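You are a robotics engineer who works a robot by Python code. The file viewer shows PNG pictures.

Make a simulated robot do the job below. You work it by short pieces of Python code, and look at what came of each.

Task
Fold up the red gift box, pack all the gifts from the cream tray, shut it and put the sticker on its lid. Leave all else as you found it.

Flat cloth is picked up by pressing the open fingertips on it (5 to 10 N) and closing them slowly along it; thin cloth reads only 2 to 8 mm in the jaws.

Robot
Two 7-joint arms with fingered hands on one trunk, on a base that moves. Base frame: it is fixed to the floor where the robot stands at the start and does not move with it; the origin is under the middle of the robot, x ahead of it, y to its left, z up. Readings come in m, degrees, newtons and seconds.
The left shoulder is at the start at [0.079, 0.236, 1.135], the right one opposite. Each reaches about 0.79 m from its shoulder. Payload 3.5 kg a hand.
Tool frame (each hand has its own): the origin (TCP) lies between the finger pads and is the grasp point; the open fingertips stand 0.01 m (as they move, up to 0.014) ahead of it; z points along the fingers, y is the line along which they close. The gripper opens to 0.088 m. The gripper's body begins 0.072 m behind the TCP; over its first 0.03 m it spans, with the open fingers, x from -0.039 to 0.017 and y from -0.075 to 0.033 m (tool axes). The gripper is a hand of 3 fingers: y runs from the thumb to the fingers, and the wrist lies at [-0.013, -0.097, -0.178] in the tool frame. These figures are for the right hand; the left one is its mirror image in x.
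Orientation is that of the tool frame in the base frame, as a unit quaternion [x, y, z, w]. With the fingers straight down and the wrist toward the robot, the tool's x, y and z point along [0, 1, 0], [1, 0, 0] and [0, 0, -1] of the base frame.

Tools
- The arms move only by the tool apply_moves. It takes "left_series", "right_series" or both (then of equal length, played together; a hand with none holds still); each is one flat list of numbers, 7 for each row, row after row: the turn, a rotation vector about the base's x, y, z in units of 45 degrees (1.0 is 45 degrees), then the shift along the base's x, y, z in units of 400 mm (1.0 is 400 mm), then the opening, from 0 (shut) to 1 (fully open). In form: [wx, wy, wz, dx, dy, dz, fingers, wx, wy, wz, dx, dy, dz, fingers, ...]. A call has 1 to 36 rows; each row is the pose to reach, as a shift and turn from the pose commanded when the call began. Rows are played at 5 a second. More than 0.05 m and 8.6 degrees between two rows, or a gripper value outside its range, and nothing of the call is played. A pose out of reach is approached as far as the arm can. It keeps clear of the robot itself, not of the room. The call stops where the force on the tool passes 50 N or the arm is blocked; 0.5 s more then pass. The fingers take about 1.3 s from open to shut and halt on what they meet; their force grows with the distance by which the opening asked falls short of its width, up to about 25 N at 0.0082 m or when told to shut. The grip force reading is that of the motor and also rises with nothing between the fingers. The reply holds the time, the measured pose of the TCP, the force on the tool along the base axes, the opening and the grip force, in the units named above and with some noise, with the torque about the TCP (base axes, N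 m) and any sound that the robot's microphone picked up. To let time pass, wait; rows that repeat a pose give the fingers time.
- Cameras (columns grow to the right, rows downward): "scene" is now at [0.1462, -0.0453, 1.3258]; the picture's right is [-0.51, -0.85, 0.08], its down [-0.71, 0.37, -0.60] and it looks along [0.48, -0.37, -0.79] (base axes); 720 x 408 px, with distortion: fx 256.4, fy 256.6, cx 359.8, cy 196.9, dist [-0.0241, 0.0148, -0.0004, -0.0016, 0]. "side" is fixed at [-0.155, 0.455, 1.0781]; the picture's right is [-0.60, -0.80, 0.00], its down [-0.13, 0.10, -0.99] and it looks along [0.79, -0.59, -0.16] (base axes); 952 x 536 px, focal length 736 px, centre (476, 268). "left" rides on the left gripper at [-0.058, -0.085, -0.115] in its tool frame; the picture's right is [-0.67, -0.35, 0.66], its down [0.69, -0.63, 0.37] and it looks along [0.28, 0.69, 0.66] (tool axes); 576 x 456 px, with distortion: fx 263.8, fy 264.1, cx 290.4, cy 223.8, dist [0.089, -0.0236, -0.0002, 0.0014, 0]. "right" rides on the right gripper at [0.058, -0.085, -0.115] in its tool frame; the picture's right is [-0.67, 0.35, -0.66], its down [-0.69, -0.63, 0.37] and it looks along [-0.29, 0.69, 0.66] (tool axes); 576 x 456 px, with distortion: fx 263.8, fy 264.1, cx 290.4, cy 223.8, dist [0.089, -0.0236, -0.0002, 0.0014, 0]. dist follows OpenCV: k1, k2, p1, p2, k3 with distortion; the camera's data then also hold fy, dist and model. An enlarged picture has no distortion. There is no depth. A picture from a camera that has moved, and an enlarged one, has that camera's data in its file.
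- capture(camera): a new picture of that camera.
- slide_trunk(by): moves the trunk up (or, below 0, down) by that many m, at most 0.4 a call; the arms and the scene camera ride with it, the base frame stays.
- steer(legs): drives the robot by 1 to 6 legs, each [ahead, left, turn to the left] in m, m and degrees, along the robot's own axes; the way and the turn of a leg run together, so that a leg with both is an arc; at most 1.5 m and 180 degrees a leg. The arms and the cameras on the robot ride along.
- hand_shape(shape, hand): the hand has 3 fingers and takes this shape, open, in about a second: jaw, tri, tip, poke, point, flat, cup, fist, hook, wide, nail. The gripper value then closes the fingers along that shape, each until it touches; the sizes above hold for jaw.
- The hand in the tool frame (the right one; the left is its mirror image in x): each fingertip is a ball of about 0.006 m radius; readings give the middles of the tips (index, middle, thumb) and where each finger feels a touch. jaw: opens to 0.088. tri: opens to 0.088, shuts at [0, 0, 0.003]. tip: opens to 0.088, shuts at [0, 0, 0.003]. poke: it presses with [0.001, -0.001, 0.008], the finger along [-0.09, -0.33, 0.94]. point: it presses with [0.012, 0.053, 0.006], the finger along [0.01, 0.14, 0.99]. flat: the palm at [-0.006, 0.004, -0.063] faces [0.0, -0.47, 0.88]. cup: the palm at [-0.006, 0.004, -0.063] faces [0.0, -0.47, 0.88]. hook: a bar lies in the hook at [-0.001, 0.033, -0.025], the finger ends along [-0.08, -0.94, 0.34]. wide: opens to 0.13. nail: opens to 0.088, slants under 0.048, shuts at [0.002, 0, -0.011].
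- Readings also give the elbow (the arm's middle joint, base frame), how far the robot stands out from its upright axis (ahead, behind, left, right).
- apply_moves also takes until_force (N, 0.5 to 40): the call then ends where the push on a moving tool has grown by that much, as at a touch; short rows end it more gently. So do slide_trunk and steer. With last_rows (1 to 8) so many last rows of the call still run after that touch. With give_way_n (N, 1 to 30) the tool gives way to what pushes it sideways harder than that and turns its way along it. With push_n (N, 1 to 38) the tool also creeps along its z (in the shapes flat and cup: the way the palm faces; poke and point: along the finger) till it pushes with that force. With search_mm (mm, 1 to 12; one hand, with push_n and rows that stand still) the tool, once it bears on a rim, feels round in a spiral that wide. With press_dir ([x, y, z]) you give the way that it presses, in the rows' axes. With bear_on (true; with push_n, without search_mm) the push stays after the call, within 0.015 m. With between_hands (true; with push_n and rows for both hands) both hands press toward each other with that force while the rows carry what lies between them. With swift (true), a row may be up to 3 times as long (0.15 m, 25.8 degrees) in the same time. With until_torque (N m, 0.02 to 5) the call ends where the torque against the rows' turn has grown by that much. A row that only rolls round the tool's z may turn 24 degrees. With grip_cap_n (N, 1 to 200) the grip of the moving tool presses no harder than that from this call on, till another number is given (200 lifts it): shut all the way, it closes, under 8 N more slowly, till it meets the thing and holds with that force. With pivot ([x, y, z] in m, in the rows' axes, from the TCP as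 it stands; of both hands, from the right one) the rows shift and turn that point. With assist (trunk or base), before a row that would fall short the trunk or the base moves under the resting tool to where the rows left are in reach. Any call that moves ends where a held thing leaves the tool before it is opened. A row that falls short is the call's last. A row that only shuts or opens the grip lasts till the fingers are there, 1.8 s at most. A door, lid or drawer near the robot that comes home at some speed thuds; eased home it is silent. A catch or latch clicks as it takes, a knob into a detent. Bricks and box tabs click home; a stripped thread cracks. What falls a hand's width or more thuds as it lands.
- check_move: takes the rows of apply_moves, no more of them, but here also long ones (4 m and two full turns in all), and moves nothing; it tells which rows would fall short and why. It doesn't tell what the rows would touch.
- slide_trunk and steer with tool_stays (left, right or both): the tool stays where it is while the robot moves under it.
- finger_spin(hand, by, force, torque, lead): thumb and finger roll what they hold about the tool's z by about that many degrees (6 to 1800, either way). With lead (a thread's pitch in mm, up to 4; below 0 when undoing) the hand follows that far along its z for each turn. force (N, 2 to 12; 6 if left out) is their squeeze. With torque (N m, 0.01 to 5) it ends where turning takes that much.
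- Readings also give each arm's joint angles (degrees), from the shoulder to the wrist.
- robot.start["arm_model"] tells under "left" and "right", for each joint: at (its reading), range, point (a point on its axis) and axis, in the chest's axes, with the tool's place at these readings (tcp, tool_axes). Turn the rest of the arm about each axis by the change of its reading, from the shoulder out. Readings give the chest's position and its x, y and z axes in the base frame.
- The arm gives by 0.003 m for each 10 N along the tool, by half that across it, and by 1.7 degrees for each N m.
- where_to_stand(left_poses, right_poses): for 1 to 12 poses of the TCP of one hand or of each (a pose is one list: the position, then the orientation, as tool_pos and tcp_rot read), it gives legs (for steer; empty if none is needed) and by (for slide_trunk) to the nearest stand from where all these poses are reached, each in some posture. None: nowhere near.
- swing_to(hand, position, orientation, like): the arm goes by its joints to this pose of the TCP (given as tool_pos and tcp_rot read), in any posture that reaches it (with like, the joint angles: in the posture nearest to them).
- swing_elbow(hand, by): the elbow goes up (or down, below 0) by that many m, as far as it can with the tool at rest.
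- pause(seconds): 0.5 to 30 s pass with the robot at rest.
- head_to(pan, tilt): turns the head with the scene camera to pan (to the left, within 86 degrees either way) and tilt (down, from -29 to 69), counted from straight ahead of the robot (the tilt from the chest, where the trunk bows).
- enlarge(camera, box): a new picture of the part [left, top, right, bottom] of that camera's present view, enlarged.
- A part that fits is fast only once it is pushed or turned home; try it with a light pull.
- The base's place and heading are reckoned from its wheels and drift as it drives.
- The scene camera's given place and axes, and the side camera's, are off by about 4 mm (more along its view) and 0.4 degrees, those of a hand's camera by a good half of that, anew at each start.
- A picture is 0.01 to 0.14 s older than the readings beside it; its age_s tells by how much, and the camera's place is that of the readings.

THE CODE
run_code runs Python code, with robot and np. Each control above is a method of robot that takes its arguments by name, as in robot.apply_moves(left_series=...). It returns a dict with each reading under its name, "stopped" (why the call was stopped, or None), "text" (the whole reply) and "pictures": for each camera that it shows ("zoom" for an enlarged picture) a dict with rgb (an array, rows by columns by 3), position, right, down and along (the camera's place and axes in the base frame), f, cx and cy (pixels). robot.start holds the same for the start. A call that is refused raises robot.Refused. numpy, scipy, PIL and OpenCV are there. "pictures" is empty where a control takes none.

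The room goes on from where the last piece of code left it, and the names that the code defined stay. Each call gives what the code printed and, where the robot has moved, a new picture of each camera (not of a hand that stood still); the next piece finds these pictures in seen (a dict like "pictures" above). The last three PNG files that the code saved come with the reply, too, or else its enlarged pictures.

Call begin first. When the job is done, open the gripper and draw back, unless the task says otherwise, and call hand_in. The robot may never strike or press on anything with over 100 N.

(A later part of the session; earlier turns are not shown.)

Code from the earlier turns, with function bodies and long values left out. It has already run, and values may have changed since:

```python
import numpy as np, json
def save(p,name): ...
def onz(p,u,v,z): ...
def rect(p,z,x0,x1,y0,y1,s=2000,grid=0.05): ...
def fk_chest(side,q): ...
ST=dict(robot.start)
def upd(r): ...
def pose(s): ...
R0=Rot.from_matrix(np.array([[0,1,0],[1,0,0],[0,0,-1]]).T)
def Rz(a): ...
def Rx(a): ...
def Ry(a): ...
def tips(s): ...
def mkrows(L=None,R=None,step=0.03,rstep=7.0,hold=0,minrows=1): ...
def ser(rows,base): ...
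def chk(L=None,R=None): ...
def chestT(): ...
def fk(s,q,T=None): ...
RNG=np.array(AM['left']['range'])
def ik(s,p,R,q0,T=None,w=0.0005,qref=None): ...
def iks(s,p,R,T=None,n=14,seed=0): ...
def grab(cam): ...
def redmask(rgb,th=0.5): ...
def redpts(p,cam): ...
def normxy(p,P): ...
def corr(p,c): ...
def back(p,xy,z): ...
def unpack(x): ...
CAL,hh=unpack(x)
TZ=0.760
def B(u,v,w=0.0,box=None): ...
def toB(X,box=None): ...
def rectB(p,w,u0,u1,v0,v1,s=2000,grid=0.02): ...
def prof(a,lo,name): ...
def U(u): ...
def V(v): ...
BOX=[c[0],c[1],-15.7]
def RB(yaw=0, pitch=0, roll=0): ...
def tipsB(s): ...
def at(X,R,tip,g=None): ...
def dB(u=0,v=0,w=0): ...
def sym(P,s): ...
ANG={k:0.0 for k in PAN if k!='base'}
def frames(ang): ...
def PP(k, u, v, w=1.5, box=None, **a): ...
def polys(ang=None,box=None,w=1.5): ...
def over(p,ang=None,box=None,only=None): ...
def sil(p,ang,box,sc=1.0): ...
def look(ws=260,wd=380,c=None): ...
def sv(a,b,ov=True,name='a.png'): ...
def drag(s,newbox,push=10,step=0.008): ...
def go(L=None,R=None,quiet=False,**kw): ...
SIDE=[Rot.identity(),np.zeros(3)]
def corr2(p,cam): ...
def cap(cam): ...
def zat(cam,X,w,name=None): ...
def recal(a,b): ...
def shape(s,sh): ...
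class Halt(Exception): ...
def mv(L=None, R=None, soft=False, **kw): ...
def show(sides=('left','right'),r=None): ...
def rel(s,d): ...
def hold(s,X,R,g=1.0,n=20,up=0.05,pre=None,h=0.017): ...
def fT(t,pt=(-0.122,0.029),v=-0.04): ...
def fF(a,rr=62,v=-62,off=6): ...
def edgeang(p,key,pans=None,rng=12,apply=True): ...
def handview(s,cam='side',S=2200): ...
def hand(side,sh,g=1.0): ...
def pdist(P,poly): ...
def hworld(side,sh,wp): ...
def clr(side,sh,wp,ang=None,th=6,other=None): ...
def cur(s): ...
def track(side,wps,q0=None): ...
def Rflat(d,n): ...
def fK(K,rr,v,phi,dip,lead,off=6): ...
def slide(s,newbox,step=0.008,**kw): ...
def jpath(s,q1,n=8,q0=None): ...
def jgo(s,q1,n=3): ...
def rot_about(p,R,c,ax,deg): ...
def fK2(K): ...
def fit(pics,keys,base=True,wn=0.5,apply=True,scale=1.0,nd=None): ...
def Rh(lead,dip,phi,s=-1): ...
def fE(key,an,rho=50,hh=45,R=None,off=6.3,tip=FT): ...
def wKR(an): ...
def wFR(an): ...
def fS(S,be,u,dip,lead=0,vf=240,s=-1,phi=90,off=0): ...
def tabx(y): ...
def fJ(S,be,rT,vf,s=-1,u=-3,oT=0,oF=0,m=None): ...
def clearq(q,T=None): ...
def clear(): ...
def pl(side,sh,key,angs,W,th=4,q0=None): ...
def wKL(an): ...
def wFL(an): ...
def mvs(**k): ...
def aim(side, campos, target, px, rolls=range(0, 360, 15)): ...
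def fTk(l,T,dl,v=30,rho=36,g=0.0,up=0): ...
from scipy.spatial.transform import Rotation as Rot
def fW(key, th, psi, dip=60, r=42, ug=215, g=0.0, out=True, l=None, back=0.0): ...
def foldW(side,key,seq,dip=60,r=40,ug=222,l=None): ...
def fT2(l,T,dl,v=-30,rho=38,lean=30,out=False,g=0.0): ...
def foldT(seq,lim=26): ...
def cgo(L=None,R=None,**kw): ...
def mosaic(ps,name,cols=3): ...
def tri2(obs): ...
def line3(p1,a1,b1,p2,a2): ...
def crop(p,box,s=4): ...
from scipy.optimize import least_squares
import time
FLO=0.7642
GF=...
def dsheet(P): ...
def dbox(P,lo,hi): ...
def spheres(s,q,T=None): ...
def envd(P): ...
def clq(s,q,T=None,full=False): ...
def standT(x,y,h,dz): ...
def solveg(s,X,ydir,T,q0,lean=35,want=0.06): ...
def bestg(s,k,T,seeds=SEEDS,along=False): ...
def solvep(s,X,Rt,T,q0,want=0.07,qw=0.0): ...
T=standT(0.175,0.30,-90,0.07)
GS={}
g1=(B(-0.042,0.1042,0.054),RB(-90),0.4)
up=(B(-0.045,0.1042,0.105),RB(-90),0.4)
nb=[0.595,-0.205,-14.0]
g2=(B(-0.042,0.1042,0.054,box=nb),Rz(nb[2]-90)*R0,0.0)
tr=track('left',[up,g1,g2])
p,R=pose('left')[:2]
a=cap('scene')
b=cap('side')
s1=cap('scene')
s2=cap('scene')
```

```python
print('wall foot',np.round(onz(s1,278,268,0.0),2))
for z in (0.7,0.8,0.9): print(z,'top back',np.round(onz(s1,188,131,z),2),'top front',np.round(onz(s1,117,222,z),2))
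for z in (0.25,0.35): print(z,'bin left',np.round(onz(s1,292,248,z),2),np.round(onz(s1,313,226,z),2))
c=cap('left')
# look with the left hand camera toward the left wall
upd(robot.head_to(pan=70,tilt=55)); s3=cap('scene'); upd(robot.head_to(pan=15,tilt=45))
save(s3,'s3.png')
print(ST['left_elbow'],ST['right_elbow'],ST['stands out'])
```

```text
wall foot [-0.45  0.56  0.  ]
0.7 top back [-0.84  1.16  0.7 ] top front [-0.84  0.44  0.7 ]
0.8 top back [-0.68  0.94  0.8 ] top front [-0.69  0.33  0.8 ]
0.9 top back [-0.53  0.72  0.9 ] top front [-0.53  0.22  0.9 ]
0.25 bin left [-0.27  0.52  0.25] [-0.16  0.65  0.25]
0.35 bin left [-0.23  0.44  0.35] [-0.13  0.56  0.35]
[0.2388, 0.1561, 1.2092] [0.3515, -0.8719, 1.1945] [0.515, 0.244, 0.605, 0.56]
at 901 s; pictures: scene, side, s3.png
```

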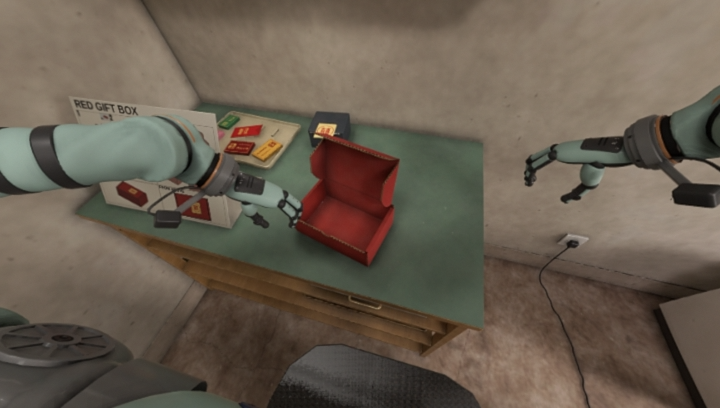

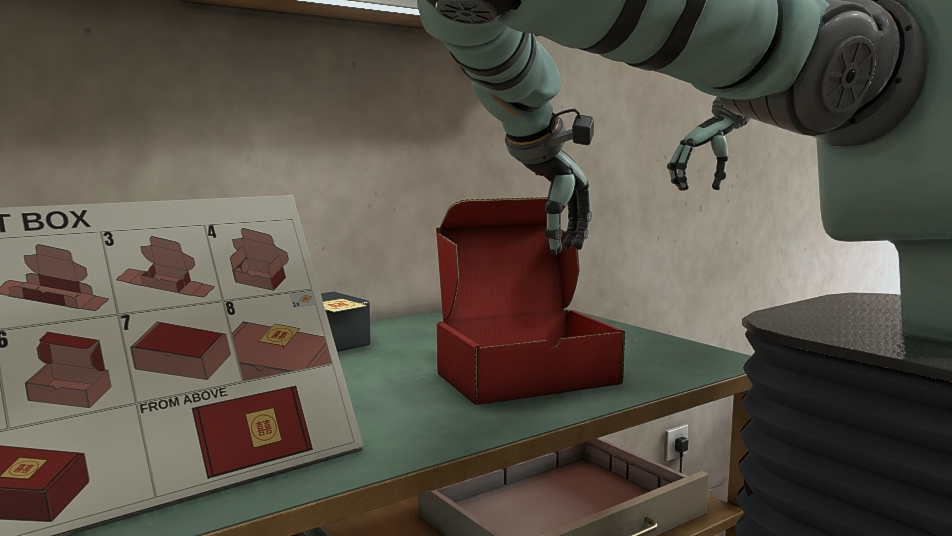

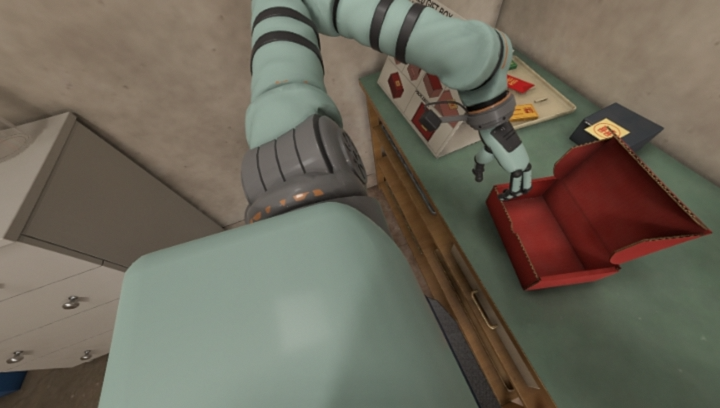

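```python
a=cap('scene')
print([np.round(onz(a,u,v,0.0),2) for u,v in ((207,292),(160,362))],[np.round(onz(a,u,v,0.76),2) for u,v in ((75,214),(199,105))])
# tuck both hands in front of the chest, above the table height
cgo(L=[(np.array([0.47,-0.17,1.06]),Rz(-65)*R0,0.4)],R=[(np.array([0.50,-0.52,1.06]),Rz(65)*R0,0.4)])
r=robot.steer(legs=[[-0.2,0,0]]); upd(r); print(r['stopped'],r['robot x, y, heading'])
r=robot.steer(legs=[[0,0,35]]); upd(r); print(r['stopped'],r['robot x, y, heading'])
upd(robot.swing_elbow(hand='left',by=-0.2))
upd(robot.head_to(pan=50,tilt=45)); s4=cap('scene'); save(s4,'s4.png')
```

```text
[array([0.46, 0.59, 0.  ]), array([0.13, 0.61, 0.  ])] [array([0.46, 0.59, 0.76]), array([1.03, 0.58, 0.76])]
L tips [[-124, -18, 298], [-112, -10, 297], [-149, 22, 298]] F [ 0.6  1.  -1.2] op 0.0348 gf 0.0 q [46, 98, -20, 138, 132, -66, 10] clr 0.31
R tips [[-23, -303, 298], [-10, -306, 299], [-28, -352, 299]] F [ 0.3 -0.4  0.2] op 0.0358 gf 0.0 q [83, 85, -57, 134, 120, -65, 23] 
None [-0.0769, -0.3769, -0.7]
None [-0.0795, -0.3751, 35.2]
at 910 s; pictures: scene, right, left, side, s4.png
```

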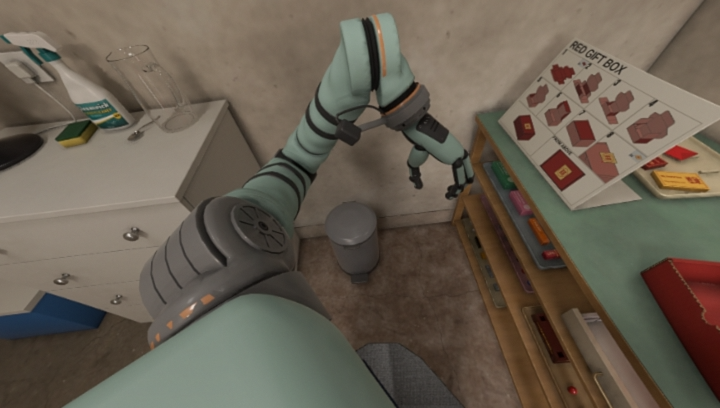

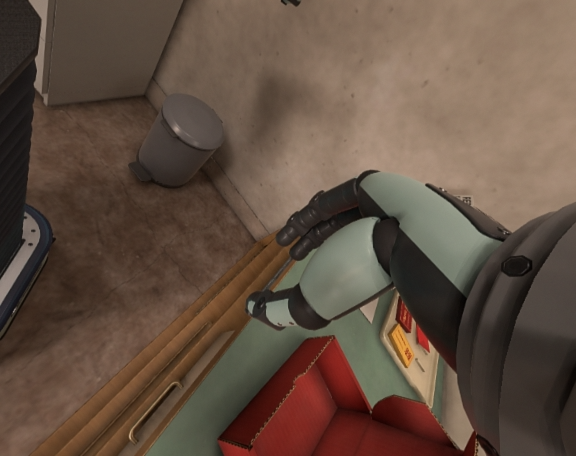

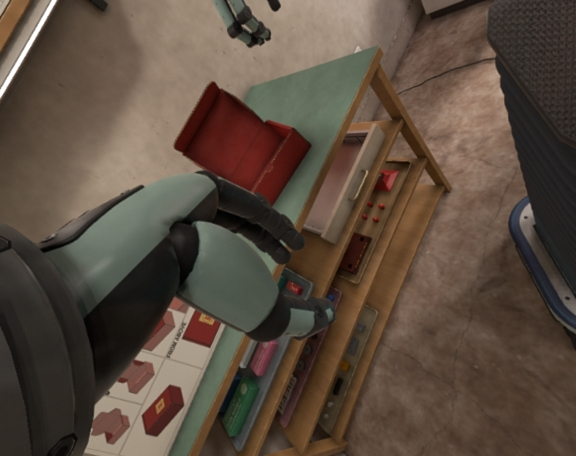

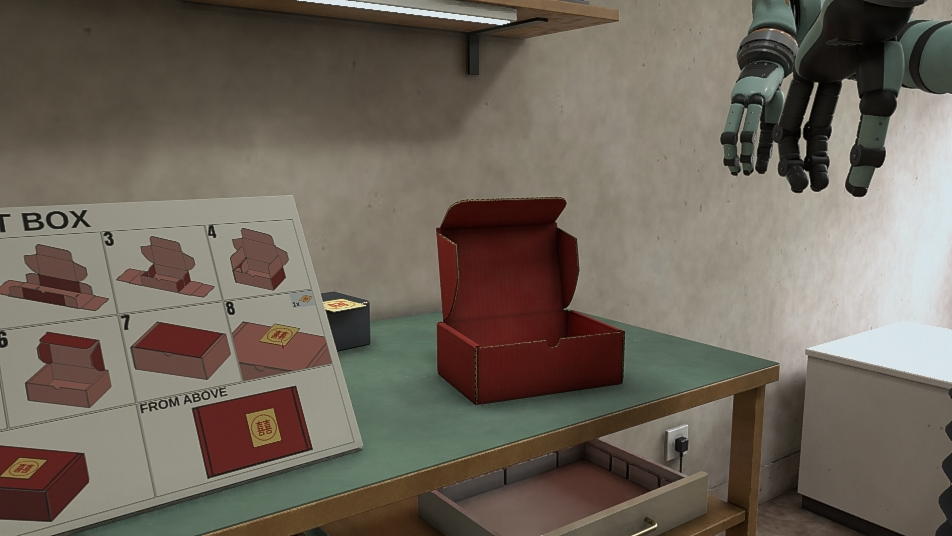

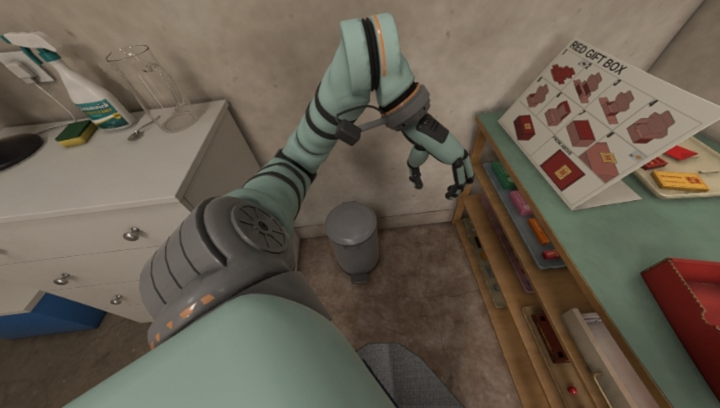

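```python
c=cap('right')
print('bin lid',tri2([(s4,(350,223)),(c,(193,121))]))
print('pedal',tri2([(s4,(359,279)),(c,(139,172))]))
X,_=tri2([(s4,(350,223)),(c,(193,121))])
print('lid edges',[np.round(onz(s4,u,v,X[2]),3) for u,v in ((324,225),(377,220),(352,246))])
print('wall',[np.round(onz(s4,u,v,0),3) for u,v in ((310,237),(400,227),(450,222))])
print('dresser foot',[np.round(onz(c,u,v,0),3) for u,v in ((47,105),(145,96))])
print('table leg',np.round(onz(s4,456,224,0),3),'shelf edge', [np.round(onz(s4,u,v,0.1),3) for u,v in ((456,224),(520,400))])
save(rect(s4,0.0,-0.7,0.7,-0.3,0.8,600,0.1),'r.png')
```

```text
bin lid (array([-0.1154,  0.4371,  0.3551]), np.float64(0.0037188028551290663))
pedal (array([-0.1195,  0.2991,  0.0263]), np.float64(3.133597867710308e-05))
lid edges [array([-0.239,  0.45 ,  0.355]), array([0.016, 0.437, 0.355]), array([-0.113,  0.316,  0.355])]
wall [array([-0.407,  0.625,  0.   ]), array([0.162, 0.609, 0.   ]), array([0.471, 0.595, 0.   ])]
dresser foot [array([-0.485,  0.204,  0.   ]), array([-0.464,  0.618,  0.   ])]
table leg [0.502 0.575 0.   ] shelf edge [array([0.464, 0.513, 0.1  ]), array([ 0.442, -0.274,  0.1  ])]
at 910 s; pictures: r.png
```

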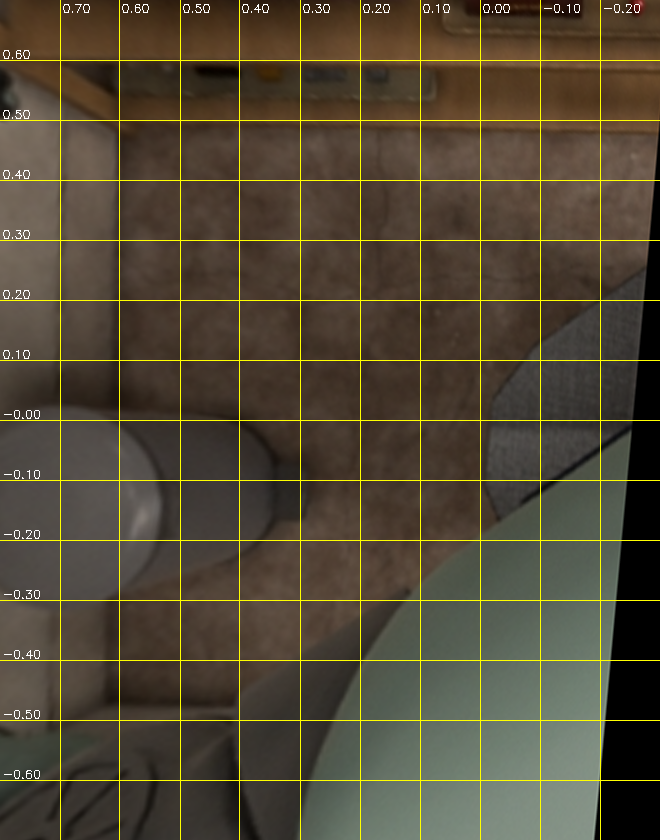

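```python
def envd(P):
    return np.c_[dsheet(P),1.03-P[:,0],dbox(P,(0.79,-0.62,1.255),(1.1,0.8,1.8)),0.595-P[:,1],dbox(P,(0.43,-0.56,0.0),(1.03,0.76,0.76)),dbox(P,(0.875,-0.125,0.7),(0.995,0.005,0.835))]
SE3=[np.array(v,float) for v in ([-45,82,-35,60,-60,75,-40],[-45,85,-30,70,100,-70,110],[-45,75,-60,50,30,85,0],[0,85,-120,70,-80,40,-40],[0,85,-120,70,100,-50,120])]
t0=time.time()
for st in ((0.19,0.11,-90,0.0),(0.19,0.11,-90,0.10),(0.165,0.10,-75,0.06)):
    T=standT(*st); print(st)
    for k in GF:
        print('  ',k,' | '.join('yaw %4.0f e %.3f cl %.3f ln %2.0f %s'%(r['yd'],r['err'],r['cl'],r['lean'],np.round(r['q']).astype(int).tolist()) for r in bestg('left',k,T,SE3)))
print(time.time()-t0)
```

```text
(0.19, 0.11, -90, 0.0)
   pea yaw   71 e 0.000 cl 0.025 ln  2 [-52, 120, -39, 106, -91, 27, -24] | yaw -109 e 0.000 cl 0.060 ln  1 [-3, 99, -114, 76, 38, 96, -18]
   dat yaw  185 e 0.000 cl 0.061 ln nan [-51, 90, -47, 59, -21, 91, -43] | yaw    5 e 0.001 cl -0.019 ln 17 [4, 109, -115, 115, 150, 50, 5]
   env yaw  194 e 0.029 cl -0.023 ln 11 [-26, 74, -75, 12, -34, 122, -44] | yaw   14 e 0.000 cl 0.042 ln  3 [-21, 103, -96, 91, 126, 39, 53]
   tea yaw   81 e 0.000 cl 0.058 ln 16 [-49, 92, -60, 71, -64, 6, -42] | yaw  -99 e 0.024 cl -0.046 ln 39 [-45, 54, -76, 12, 60, 100, -23]
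   swe yaw   83 e 0.000 cl 0.058 ln 14 [-44, 95, -70, 73, -27, 33, -106] | yaw  -97 e 0.001 cl -0.025 ln 21 [-57, 59, -53, 32, 29, 104, -23]
(0.19, 0.11, -90, 0.1)
   pea yaw   71 e 0.000 cl 0.025 ln 10 [-45, 76, -9, 85, -135, 83, -58] | yaw -109 e 0.000 cl 0.059 ln  2 [-51, 71, -21, 57, -11, 65, 24]
   dat yaw  185 e 0.000 cl 0.060 ln  1 [-24, 75, -77, 37, -21, 94, -41] | yaw    5 e 0.001 cl -0.018 ln 26 [-51, 85, -38, 99, 34, -58, 157]
   env yaw  194 e 0.053 cl 0.022 ln 11 [-23, 67, -79, 12, -23, 103, -36] | yaw   14 e 0.000 cl 0.041 ln 32 [17, 84, -132, 74, -139, 22, -35]
   tea yaw   81 e 0.000 cl 0.056 ln 16 [-27, 78, -85, 52, 121, -12, 144] | yaw  -99 e 0.050 cl -0.023 ln 40 [-42, 51, -70, 12, 57, 84, -23]
   swe yaw   83 e 0.000 cl 0.058 ln 13 [-14, 80, -109, 57, -15, 32, -106] | yaw  -97 e 0.008 cl -0.048 ln 35 [-47, 44, -61, 13, 43, 96, -31]
(0.165, 0.1, -75, 0.06)
   pea yaw   71 e 0.000 cl 0.025 ln 10 [6, 95, -59, 87, -120, 79, -57] | yaw -109 e 0.000 cl 0.059 ln  2 [-19, 93, -55, 64, 2, 65, 23]
   dat yaw  185 e 0.000 cl 0.058 ln  2 [11, 88, -100, 46, -29, 93, -34] | yaw    5 e 0.001 cl -0.018 ln 25 [26, 103, -110, 106, 37, -54, 157]
   env yaw  194 e 0.046 cl -0.001 ln  9 [3, 75, -90, 12, -34, 111, -38] | yaw   14 e 0.000 cl 0.043 ln 20 [-26, 97, -48, 82, -145, 39, -74]
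   tea yaw   81 e 0.000 cl 0.054 ln 15 [13, 91, -112, 61, -78, 19, -38] | yaw  -99 e 0.026 cl -0.044 ln 39 [-28, 64, -56, 12, 29, 84, -17]
   swe yaw   83 e 0.000 cl 0.058 ln 16 [11, 93, -109, 61, 149, -47, 113] | yaw  -97 e 0.001 cl -0.016 ln 19 [-37, 72, -65, 33, 29, 91, -15]
50.4564254283905
at 910 s; pictures: none, as the robot has not moved
```

```python
c=jgo.__code__; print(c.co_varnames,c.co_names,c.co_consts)
c=jpath.__code__; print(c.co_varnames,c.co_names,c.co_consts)
c=recal.__code__; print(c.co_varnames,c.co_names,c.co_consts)
c=corr2.__code__; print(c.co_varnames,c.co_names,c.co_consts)
print(CAL,SIDE)
print(ST['left_joint angles'],ST['right_joint angles'])
T0=standT(0,0,0,0.024)
for q in ([45,20,-15,115,60,-100,20],[50,15,-10,110,50,-110,30]):
    for s in ('left','right'):
        p,R,P,rad=spheres(s,np.array(q,float),T0)
        print(s,q,np.round(p,2),np.round(R[:,2],2),'elbow',np.round(P[4],2),'ext',np.round((np.abs(P)+rad[:,None]).max(0),2),'minz',np.round((P[:,2]-rad).min(),2))
```

```text
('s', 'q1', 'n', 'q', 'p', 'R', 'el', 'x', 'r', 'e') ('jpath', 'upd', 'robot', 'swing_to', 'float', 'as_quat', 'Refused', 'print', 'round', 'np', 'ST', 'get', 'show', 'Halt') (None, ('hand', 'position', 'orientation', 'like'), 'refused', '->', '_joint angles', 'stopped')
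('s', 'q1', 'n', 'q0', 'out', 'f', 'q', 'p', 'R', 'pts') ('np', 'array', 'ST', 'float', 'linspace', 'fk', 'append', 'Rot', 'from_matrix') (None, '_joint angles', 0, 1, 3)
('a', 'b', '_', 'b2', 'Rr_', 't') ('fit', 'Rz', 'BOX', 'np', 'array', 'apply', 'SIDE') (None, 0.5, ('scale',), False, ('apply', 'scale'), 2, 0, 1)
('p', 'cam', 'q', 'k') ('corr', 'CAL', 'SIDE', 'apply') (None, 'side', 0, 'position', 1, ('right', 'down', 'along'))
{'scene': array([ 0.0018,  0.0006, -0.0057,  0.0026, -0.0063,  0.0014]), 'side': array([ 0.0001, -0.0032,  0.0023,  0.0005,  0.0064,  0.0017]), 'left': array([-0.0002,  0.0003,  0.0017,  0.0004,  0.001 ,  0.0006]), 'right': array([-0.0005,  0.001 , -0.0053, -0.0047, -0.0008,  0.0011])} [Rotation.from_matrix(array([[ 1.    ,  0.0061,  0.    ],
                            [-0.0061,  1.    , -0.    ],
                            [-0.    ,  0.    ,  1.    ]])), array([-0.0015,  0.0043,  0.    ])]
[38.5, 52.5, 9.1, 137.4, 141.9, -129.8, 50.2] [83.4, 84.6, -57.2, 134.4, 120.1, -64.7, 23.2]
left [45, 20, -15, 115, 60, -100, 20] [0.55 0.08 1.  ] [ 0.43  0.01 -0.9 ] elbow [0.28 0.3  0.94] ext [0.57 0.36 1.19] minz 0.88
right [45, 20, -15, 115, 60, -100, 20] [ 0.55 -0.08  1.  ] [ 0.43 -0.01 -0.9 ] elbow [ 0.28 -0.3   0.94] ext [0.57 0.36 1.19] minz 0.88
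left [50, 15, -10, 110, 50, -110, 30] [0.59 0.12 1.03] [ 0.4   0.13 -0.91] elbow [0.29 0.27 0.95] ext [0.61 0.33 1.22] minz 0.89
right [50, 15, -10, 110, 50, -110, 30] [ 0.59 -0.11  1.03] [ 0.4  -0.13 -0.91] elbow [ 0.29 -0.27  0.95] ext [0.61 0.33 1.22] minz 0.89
at 910 s; pictures: none, as the robot has not moved
```

```python
r=robot.slide_trunk(by=0.06); upd(r); print(r['chest position'],r['chest axes'],r['trunk travel left (down, up)'])
QT=[45,20,-15,115,60,-100,20]
jgo('left',QT,3); jgo('right',[45,22,-15,112,60,-100,20],3)
print(ST['stands out'],ST['left_tool_pos'],ST['right_tool_pos'])
r=robot.steer(legs=[[0,0,-126.5]]); upd(r); print(r['stopped'],r['robot x, y, heading'])
upd(robot.head_to(pan=60,tilt=40))
```

```text
[-0.0814, -0.38, 1.2127] [[0.8162, 0.5726, -0.0769], [-0.5743, 0.8186, -0.0003], [0.0628, 0.0444, 0.997]] [-0.291, 0.164]
[ 43.  65. -16. 128. 106. -85.  17.] -> [ 43.  68. -17. 128. 106. -82.  16.]
[ 44.  42. -16. 121.  83. -93.  19.] -> [ 51.  59. -30. 123.  82. -73.  22.]
[  45.   20.  -15.  115.   60. -100.   20.] -> [ 57.  46. -39. 117.  62. -78.  37.]
[ 65.  60. -40. 124. 100. -79.  22.] -> [ 68.  62. -42. 125. 100. -78.  24.]
[ 55.  41. -27. 118.  80. -90.  21.] -> [ 59.  47. -34. 119.  80. -83.  24.]
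[  45.   22.  -15.  112.   60. -100.   20.] -> [ 56.  44. -36. 114.  64. -82.  36.]
[0.585, 0.258, 0.474, 0.468] [0.3149, -0.0031, 1.0924] [0.4269, -0.1403, 1.0829]
None [-0.0768, -0.3777, -91.7]
at 925 s; pictures: scene, right, left, side
```

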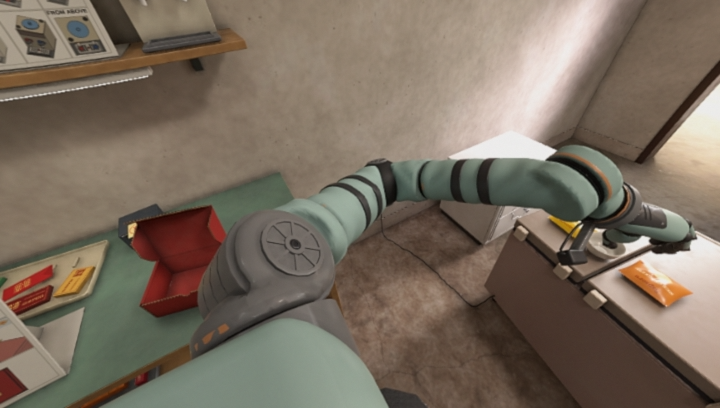

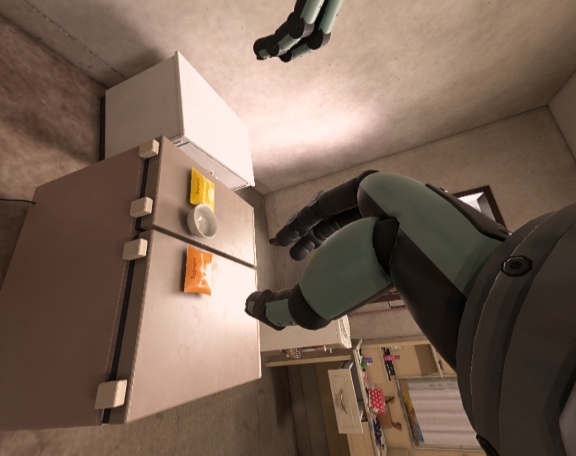

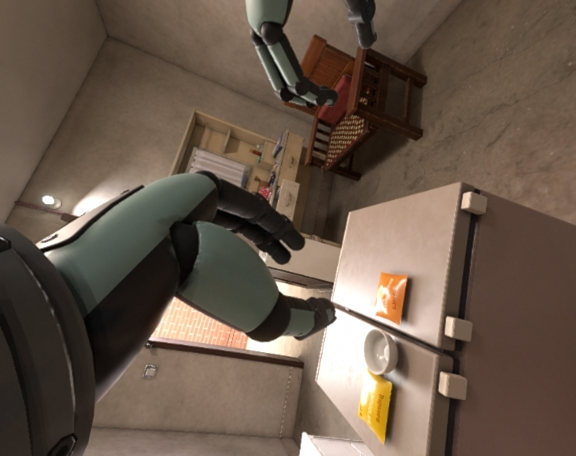

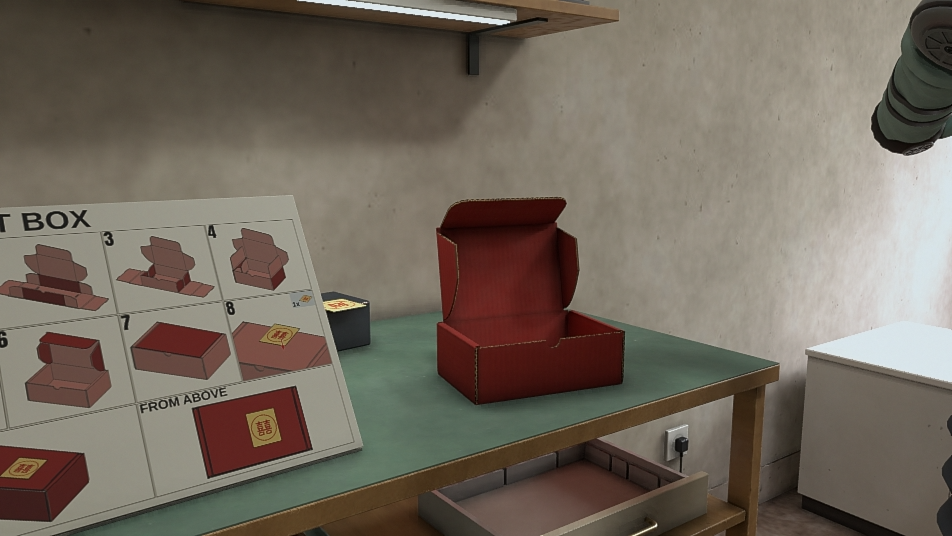

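```python
print(ST['left_elbow'],ST['right_elbow'])
upd(robot.swing_elbow(hand='left',by=0.10)); upd(robot.swing_elbow(hand='right',by=-0.08))
print(ST['left_elbow'],ST['right_elbow'],ST['stands out'],ST['left_joint angles'])
def goto(x,y,h,**kw):
    x0,y0,h0=ST['robot x, y, heading']; d=Rz(-h0).apply([x-x0,y-y0,0])
    r=robot.steer(legs=[[float(d[0]),float(d[1]),float(h-h0)]],**kw); upd(r); print(r['stopped'],r['robot x, y, heading'],r.get('heard')); return r
goto(0.10,-0.20,-91.5)
goto(0.12,0.0,-91.5)
upd(robot.head_to(pan=80,tilt=35)); a=cap('scene'); b=cap('side')
sv(a,b,True)
```

```text
[0.3139, -0.6737, 1.118] [-0.479, -0.6496, 1.1077]
[0.3383, -0.6771, 1.2191] [-0.4118, -0.6373, 1.0339] [0.585, 0.252, 0.488, 0.393] [75.8, 59.5, -64.0, 117.6, 57.3, -60.5, 51.0]
None [0.1034, -0.1931, -91.8] None
None [0.1153, -0.0027, -90.8] None
at 933 s; pictures: scene, right, left, side, a.png
```

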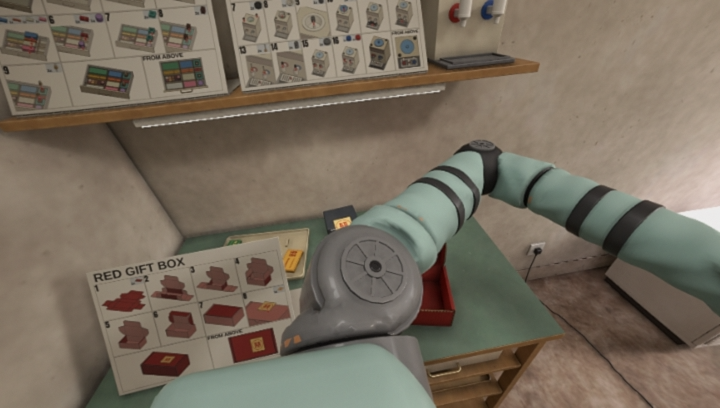

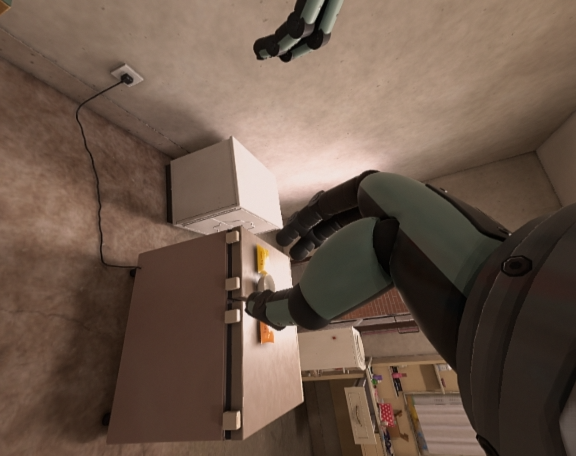

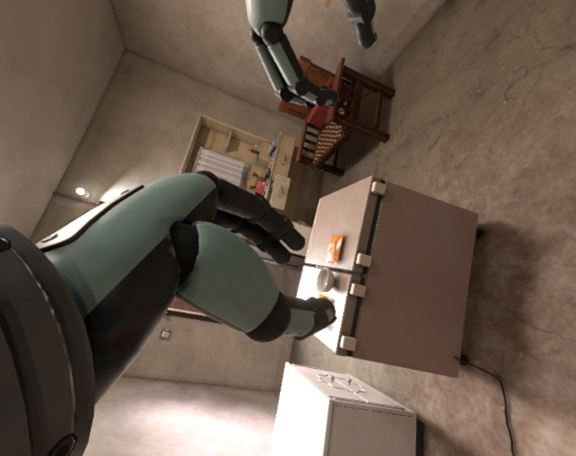

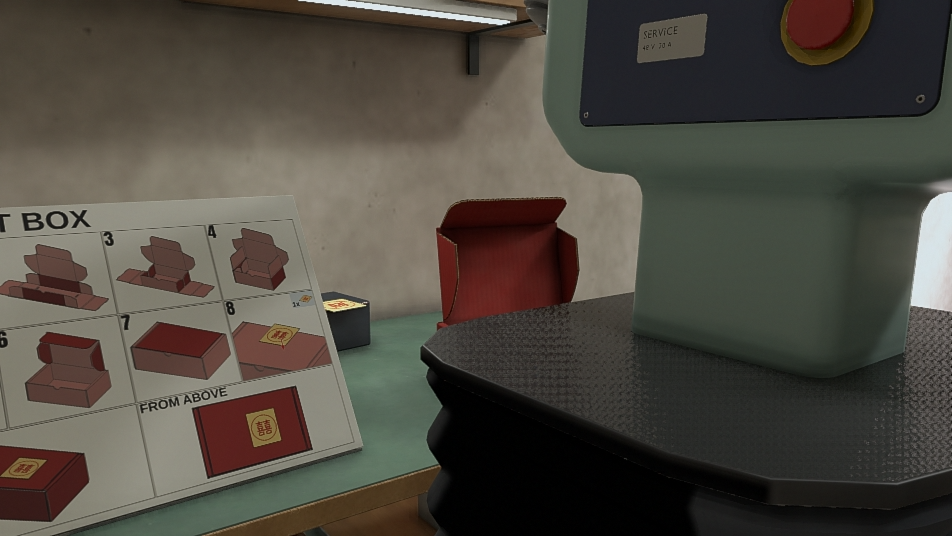

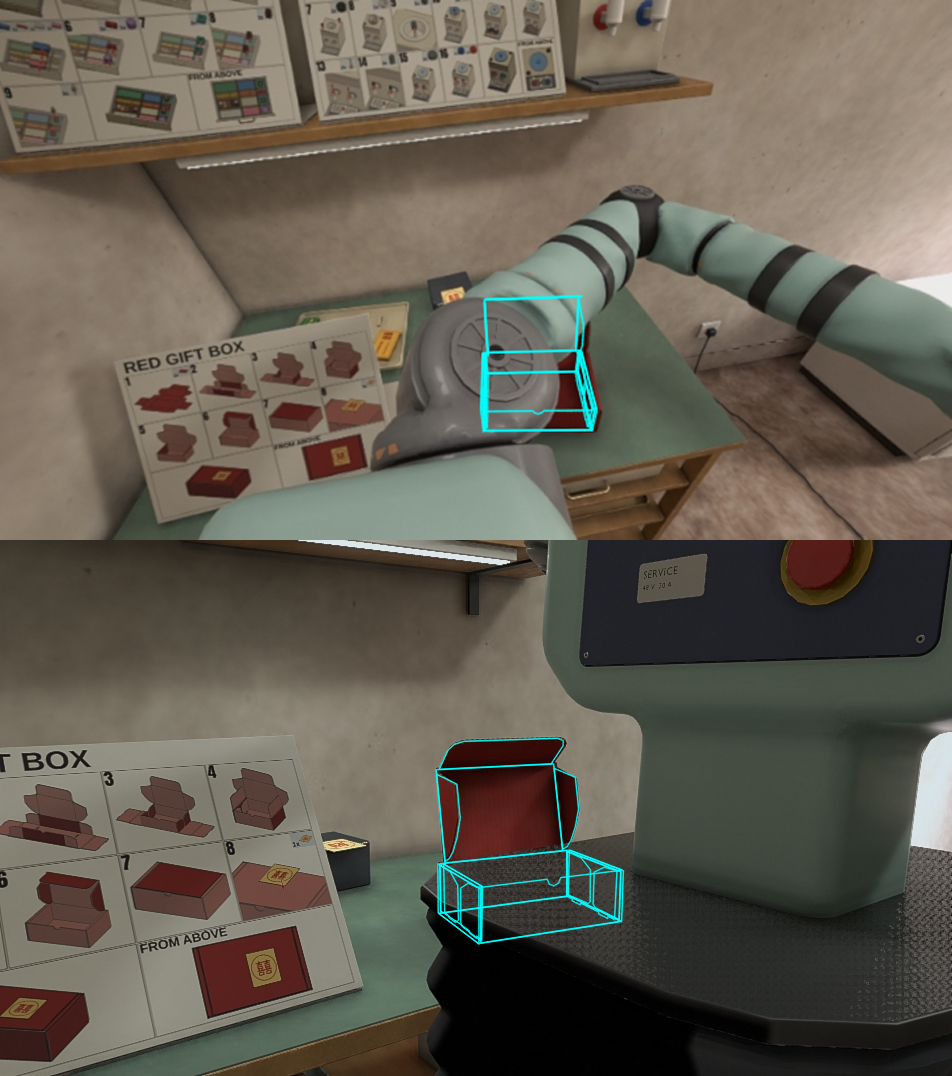

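```python
for z in (0.92,0.94,0.96): print(z,[np.round(onz(b,u,v,z),3) for u,v in ((421,348),(441,331),(770,480))])
zs=robot.enlarge(camera='scene',box=[85,235,300,400])['pictures']['zoom']
z2=zat('scene',np.array([0.822,0.138,0.777]),70)
z3=zat('scene',np.array([0.51,-0.29,0.80]),70)
mosaic([zs,z2,over(z3),zat('scene',np.array([0.89,-0.055,0.835]),60)],'m.png',cols=2)
print(zs['rgb'].shape,z2['rgb'].shape)
```

```text
0.92 [array([0.336, 0.143, 0.92 ]), array([0.372, 0.098, 0.92 ]), array([0.031, 0.139, 0.92 ])]
0.94 [array([0.275, 0.182, 0.94 ]), array([0.307, 0.143, 0.94 ]), array([0.008, 0.179, 0.94 ])]
0.96 [array([0.215, 0.221, 0.96 ]), array([0.242, 0.188, 0.96 ]), array([-0.015,  0.218,  0.96 ])]
(411, 720, 3) (411, 720, 3)
at 933 s; pictures: m.png
```

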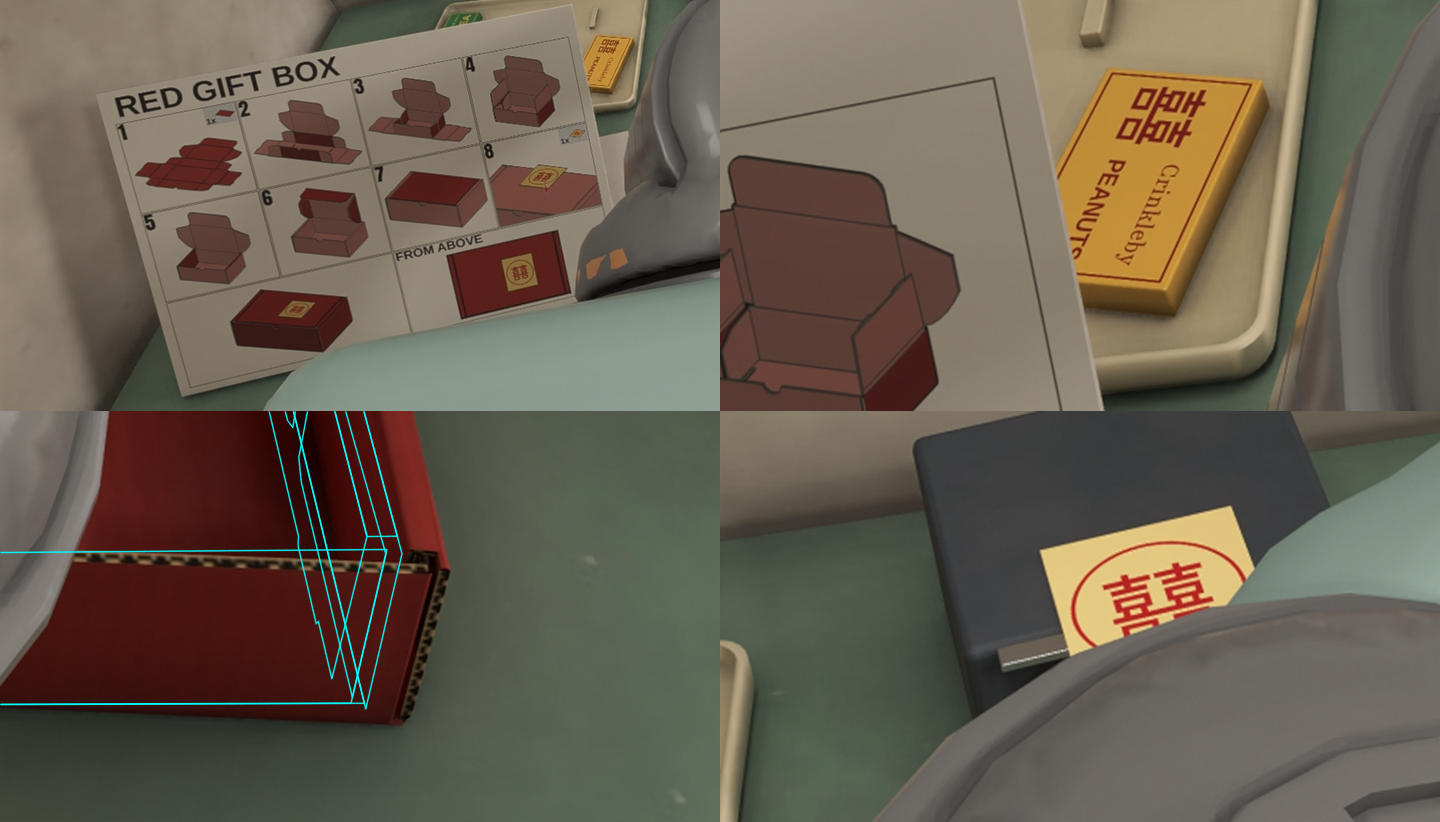

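```python
z4=zat('scene',np.array([0.89,-0.055,0.835]),60)
def rigid(Pw,Po):
    Pw=np.array(Pw)[:,:2]; Po=np.array(Po)[:,:2]; a_=Pw-Pw.mean(0); b_=Po-Po.mean(0)
    th=np.arctan2((a_[:,0]*b_[:,1]-a_[:,1]*b_[:,0]).sum(),(a_*b_).sum()); Rm=np.array([[np.cos(th),-np.sin(th)],[np.sin(th),np.cos(th)]])
    t=Po.mean(0)-Rm@Pw.mean(0); print('rot',round(np.degrees(th),2),'t',np.round(t,4),'res mm',np.round((Pw@Rm.T+t-Po)*1000,1).tolist()); return th,t
Pw=[(0.8738,0.1509),(0.8549,0.0968),(0.7699,0.1256),tuple(B(-0.0705,-0.1099)[:2]),(0.9251,-0.0863)]
Po=[onz(z2,387,69,0.777),onz(z2,542,82,0.777),onz(z2,448,288,0.777),onz(z3,403,313,0.76),onz(z4,511,95,0.833)]
print(np.round(np.array(Po)[:,:2]-np.array(Pw),4))
th,t=rigid(Pw,Po)
Rm=np.array([[np.cos(th),-np.sin(th)],[np.sin(th),np.cos(th)]])
print('robot in old frame',Rm.T@(np.array(ST['robot x, y, heading'][:2])-t),ST['robot x, y, heading'][2]-np.degrees(th))
```

```text
[[ 0.0087 -0.0191]
 [ 0.0068 -0.019 ]
 [ 0.0097 -0.017 ]
 [-0.0049 -0.0065]
 [ 0.0046 -0.0204]]
rot -1.81 t [0.0054 0.0084] res mm [[1.1, -0.2], [1.3, 0.3], [-0.7, 1.1], [0.7, -0.9], [-2.4, -0.3]]
robot in old frame [ 0.1101 -0.0078] -88.99074425472557
at 933 s; pictures: 970_zoom.png
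```

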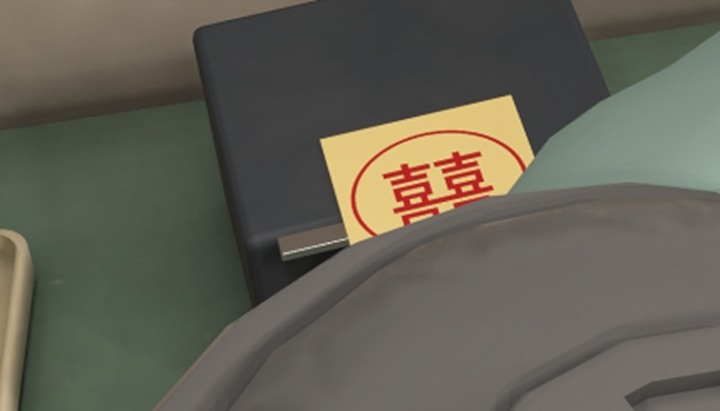

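```python
WT=[th,t]   # old world -> odometry
def w2o(p):
    p=np.array(p,float).copy(); th,t=WT; c,s=np.cos(th),np.sin(th); p[...,:2]=p[...,:2]@np.array([[c,s],[-s,c]])+t; return p
def o2w(p):
    p=np.array(p,float).copy(); th,t=WT; c,s=np.cos(th),np.sin(th); p[...,:2]=(p[...,:2]-t)@np.array([[c,-s],[s,c]]); return p
g=w2o([0.165,0.05]); goto(g[0],g[1],-93.2)
g=w2o([0.183,0.092]); goto(g[0],g[1],-93.2)
print(o2w(ST['robot x, y, heading'][:2]),ST['chest position'],ST['left_elbow'])
upd(robot.head_to(pan=86,tilt=35)); a=cap('scene')
```

```text
None [0.1766, 0.0543, -93.4] None
None [0.1858, 0.0934, -93.4] None
[0.1776 0.0906] [0.1913, 0.1024, 1.2151] [0.5998, -0.2162, 1.2177]
at 937 s; pictures: scene, right, left, side
```

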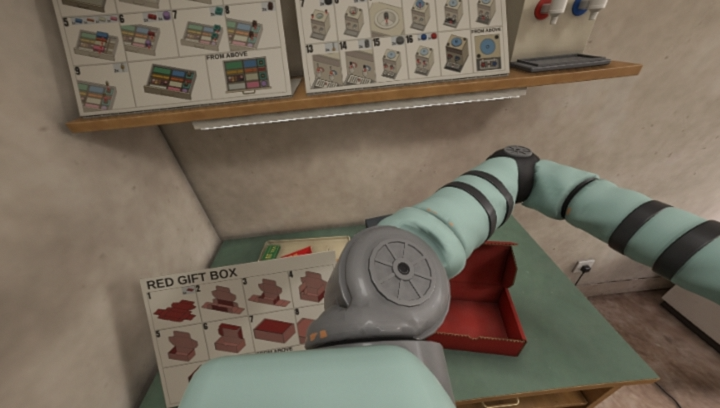

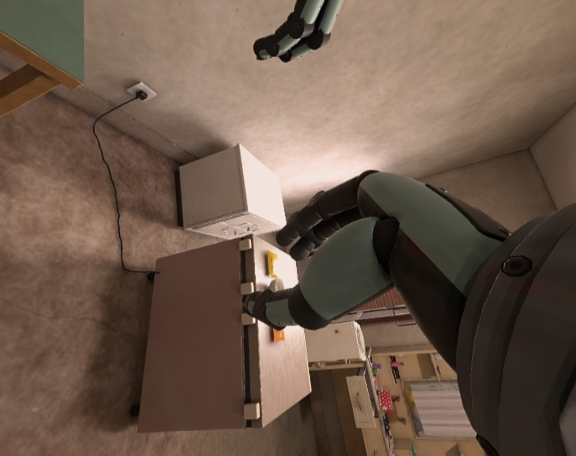

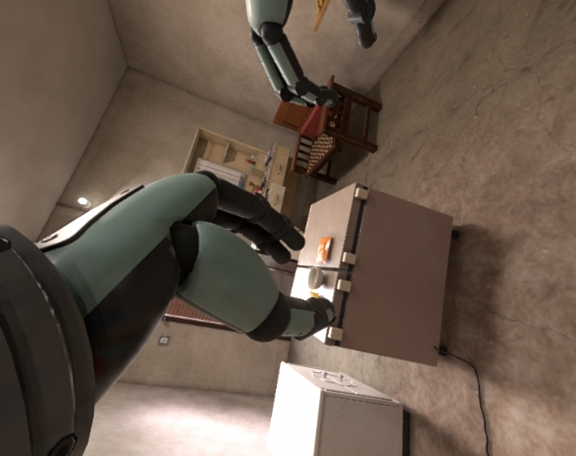

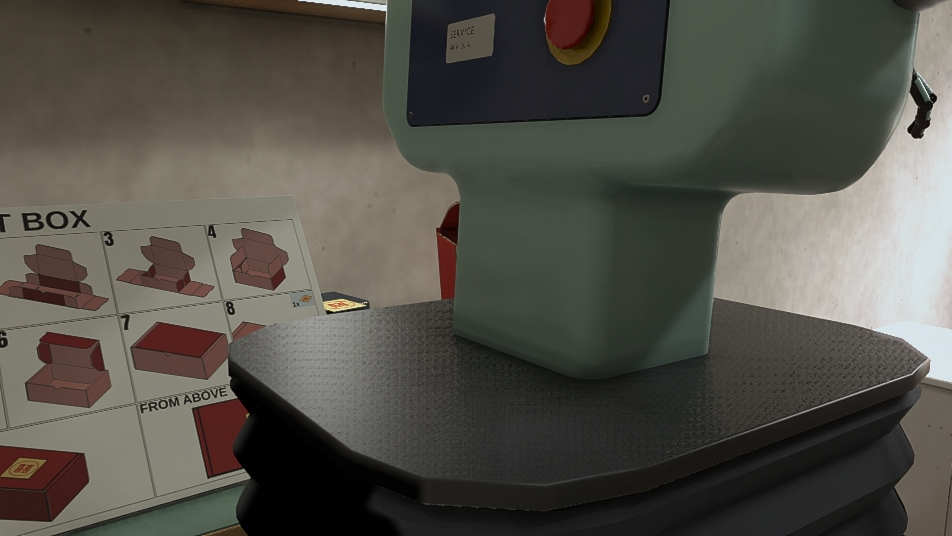

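```python
BOXW=list(BOX); GFW={k:dict(v) for k,v in GF.items()}
def setW():
    b_=w2o(BOXW[:2]); BOX[:]=[b_[0],b_[1],BOXW[2]+np.degrees(WT[0])]
    for k,v in GFW.items(): GF[k]=dict(v,c=tuple(w2o(v['c'])),a=v['a']+np.degrees(WT[0]))
setW(); print(BOX)
def dB_(P):
    c,s=np.cos(np.radians(BOX[2])),np.sin(np.radians(BOX[2])); d=P-np.array([BOX[0],BOX[1],TZ])
    return np.c_[d[:,0]*c+d[:,1]*s,-d[:,0]*s+d[:,1]*c,d[:,2]]
def envd(P):
    Q=dB_(P); P=o2w(P)
    return np.c_[dsheet(P),1.03-P[:,0],dbox(P,(0.79,-0.62,1.255),(1.1,0.8,1.8)),0.595-P[:,1],dbox(P,(0.43,-0.56,0.0),(1.03,0.76,0.76)),dbox(P,(0.875,-0.125,0.7),(0.995,0.005,0.835)),
       np.minimum(dbox(Q,(0.05,-0.1,0),(0.106,0.1,0.253)),np.minimum(dbox(Q,(0.02,0.088,0.1),(0.1,0.1,0.2)),dbox(Q,(0.02,-0.1,0.1),(0.1,-0.088,0.2))))]
EN=['sheet','back','shelf','lwall','table','disp','lid']
def clw(s,q,T=None):
    p,R,P,rad=spheres(s,q,T); D=envd(P)-rad[:,None]; D[-3:,4]=1
    i,j=np.unravel_index(D.argmin(),D.shape); return D[i,j],EN[j],('upper' if i<5 else 'fore' if i<12 else ['wrist','cam','cam','ring','palm','fing'][i-12])
def dens(W,w0,ds=0.04,da=12):
    out=[]; p0,R0_,g0=w0
    for p,R,g in W:
        rv=(R*R0_.inv()).as_rotvec(); n=int(max(1,np.ceil(np.linalg.norm(p-p0)/ds),np.ceil(np.degrees(np.linalg.norm(rv))/da)))
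        for t in np.linspace(0,1,n+1)[1:]: out.append((p0+(p-p0)*t,Rot.from_rotvec(rv*t)*R0_,g))
        p0,R0_=p,R
    return out
def sim(W,s='left',q0=None,every=2):
    if q0 is None: w0=tuple(pose(s)[:2])+(0,)
    else: p,R,_=fk(s,np.array(q0,float)); w0=(p,Rot.from_matrix(R),0)
    D=dens(W,w0); tr=track(s,D,q0)
    for i,(w,t) in enumerate(zip(D,tr)):
        c=clw(s,np.array(t[0],float))
        if i%every==every-1 or i==len(D)-1 or t[1]>0.01 or c[0]<0.03: print(np.round(w[0],2),t[0],'ERR%.2f'%t[1] if t[1]>0.01 else '','%.3f %s %s'%c,'elb',np.round(fk(s,np.array(t[0],float))[2][3],2))
    return np.array(tr[-1][0],float)
Y=lambda a: Rz(a)*R0
A=np.array
W1=[(A([0.45,-0.38,1.0]),Y(-55),0.5),(B(-0.02,0,0.13),RB(0),0.5)]
W2=[(A([0.55,-0.20,0.94]),Y(25),0.5),(A([0.57,-0.10,0.96]),Y(60),0.5),(A([0.68,-0.02,0.96]),Y(70),0.5),(A([0.80,0.06,0.92]),Y(70),0.5),(A([0.83,0.12,0.86]),Y(69),0.5),(A([0.83,0.12,0.775]),Y(69),0.5)]
q=sim(W1+W2)
```

```text
[np.float64(0.5974314525746608), np.float64(-0.21514416475994164), np.float64(-14.909255745274429)]
[ 0.29 -0.43  1.07] [71, 62, -63, 124, 57, -79, 78]  0.121 shelf upper elb [ 0.62 -0.2   1.2 ]
[ 0.34 -0.41  1.05] [69, 65, -63, 127, 64, -96, 103]  0.109 shelf upper elb [ 0.63 -0.19  1.2 ]
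[ 0.4  -0.4   1.02] [68, 69, -65, 127, 75, -108, 125]  0.094 shelf upper elb [ 0.64 -0.18  1.21]
[ 0.45 -0.38  1.  ] [67, 73, -67, 124, 86, -113, 142]  0.079 shelf upper elb [ 0.66 -0.16  1.21]
[ 0.49 -0.32  0.96] [62, 80, -72, 132, 86, -117, 161]  0.056 shelf upper elb [ 0.68 -0.13  1.22]
[ 0.54 -0.27  0.93] [8, 54, -15, 135, 90, -161, 169] ERR0.05 0.025 lid fing elb [ 0.66 -0.02  1.03]
[ 0.56 -0.24  0.91] [0, 50, -10, 136, 84, -161, 169] ERR0.05 0.007 sheet upper elb [0.66 0.02 1.01]
[ 0.58 -0.21  0.89] [-8, 46, -6, 137, 79, -161, 169] ERR0.03 -0.031 sheet upper elb [0.65 0.06 1.  ]
[ 0.57 -0.21  0.9 ] [-10, 39, -1, 138, 74, -161, 169] ERR0.28 -0.032 sheet upper elb [0.62 0.08 0.98]
[ 0.56 -0.2   0.92] [6, -7, 17, 135, 20, -161, 122]  0.041 lid fing elb [0.4  0.01 0.91]
[ 0.55 -0.2   0.94] [20, -19, 27, 133, -2, -161, 124]  0.061 lid fing elb [ 0.33 -0.04  0.94]
[ 0.56 -0.17  0.95] [22, -20, 34, 136, -7, -161, 125] ERR0.10 0.049 lid fing elb [ 0.33 -0.05  0.94]
[ 0.56 -0.13  0.95] [29, -20, 45, 138, -13, -161, 123] ERR0.20 0.049 lid fing elb [ 0.33 -0.08  0.95]
[ 0.57 -0.1   0.96] [35, -20, 56, 141, -18, -161, 123] ERR0.17 0.062 lid cam elb [ 0.32 -0.1   0.96]
[ 0.6  -0.08  0.96] [32, -18, 59, 141, -16, -161, 124] ERR0.07 0.044 lid cam elb [ 0.34 -0.09  0.95]
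[ 0.62 -0.06  0.96] [32, -12, 65, 141, -12, -161, 120] ERR0.06 0.040 lid cam elb [ 0.37 -0.1   0.95]
[ 0.65 -0.04  0.96] [30, -7, 70, 141, -8, -161, 117]  0.041 lid cam elb [ 0.4  -0.09  0.94]
[0.71 0.   0.95] [26, 2, 80, 134, 0, -157, 113]  0.038 lid cam elb [ 0.45 -0.08  0.93]
[0.77 0.04 0.93] [18, 10, 86, 124, 7, -151, 110]  0.047 lid fore elb [ 0.5  -0.04  0.93]
[0.81 0.08 0.9 ] [10, 13, 90, 115, 12, -143, 109]  0.037 sheet fore elb [0.52 0.01 0.92]
[0.82 0.1  0.88] [6, 12, 90, 112, 13, -138, 109]  0.017 sheet fore elb [0.52 0.03 0.92]
[0.83 0.12 0.86] [1, 12, 90, 108, 15, -132, 108]  -0.008 sheet fore elb [0.52 0.06 0.92]
[0.83 0.12 0.83] [-1, 10, 88, 104, 14, -127, 110]  -0.015 sheet fore elb [0.51 0.07 0.92]
[0.83 0.12 0.8 ] [-2, 9, 85, 100, 12, -121, 111]  -0.016 sheet fore elb [0.51 0.07 0.92]
[0.83 0.12 0.78] [-4, 8, 83, 95, 11, -115, 113]  -0.025 sheet fore elb [0.5  0.08 0.92]
at 937 s; pictures: none, as the robot has not moved
```

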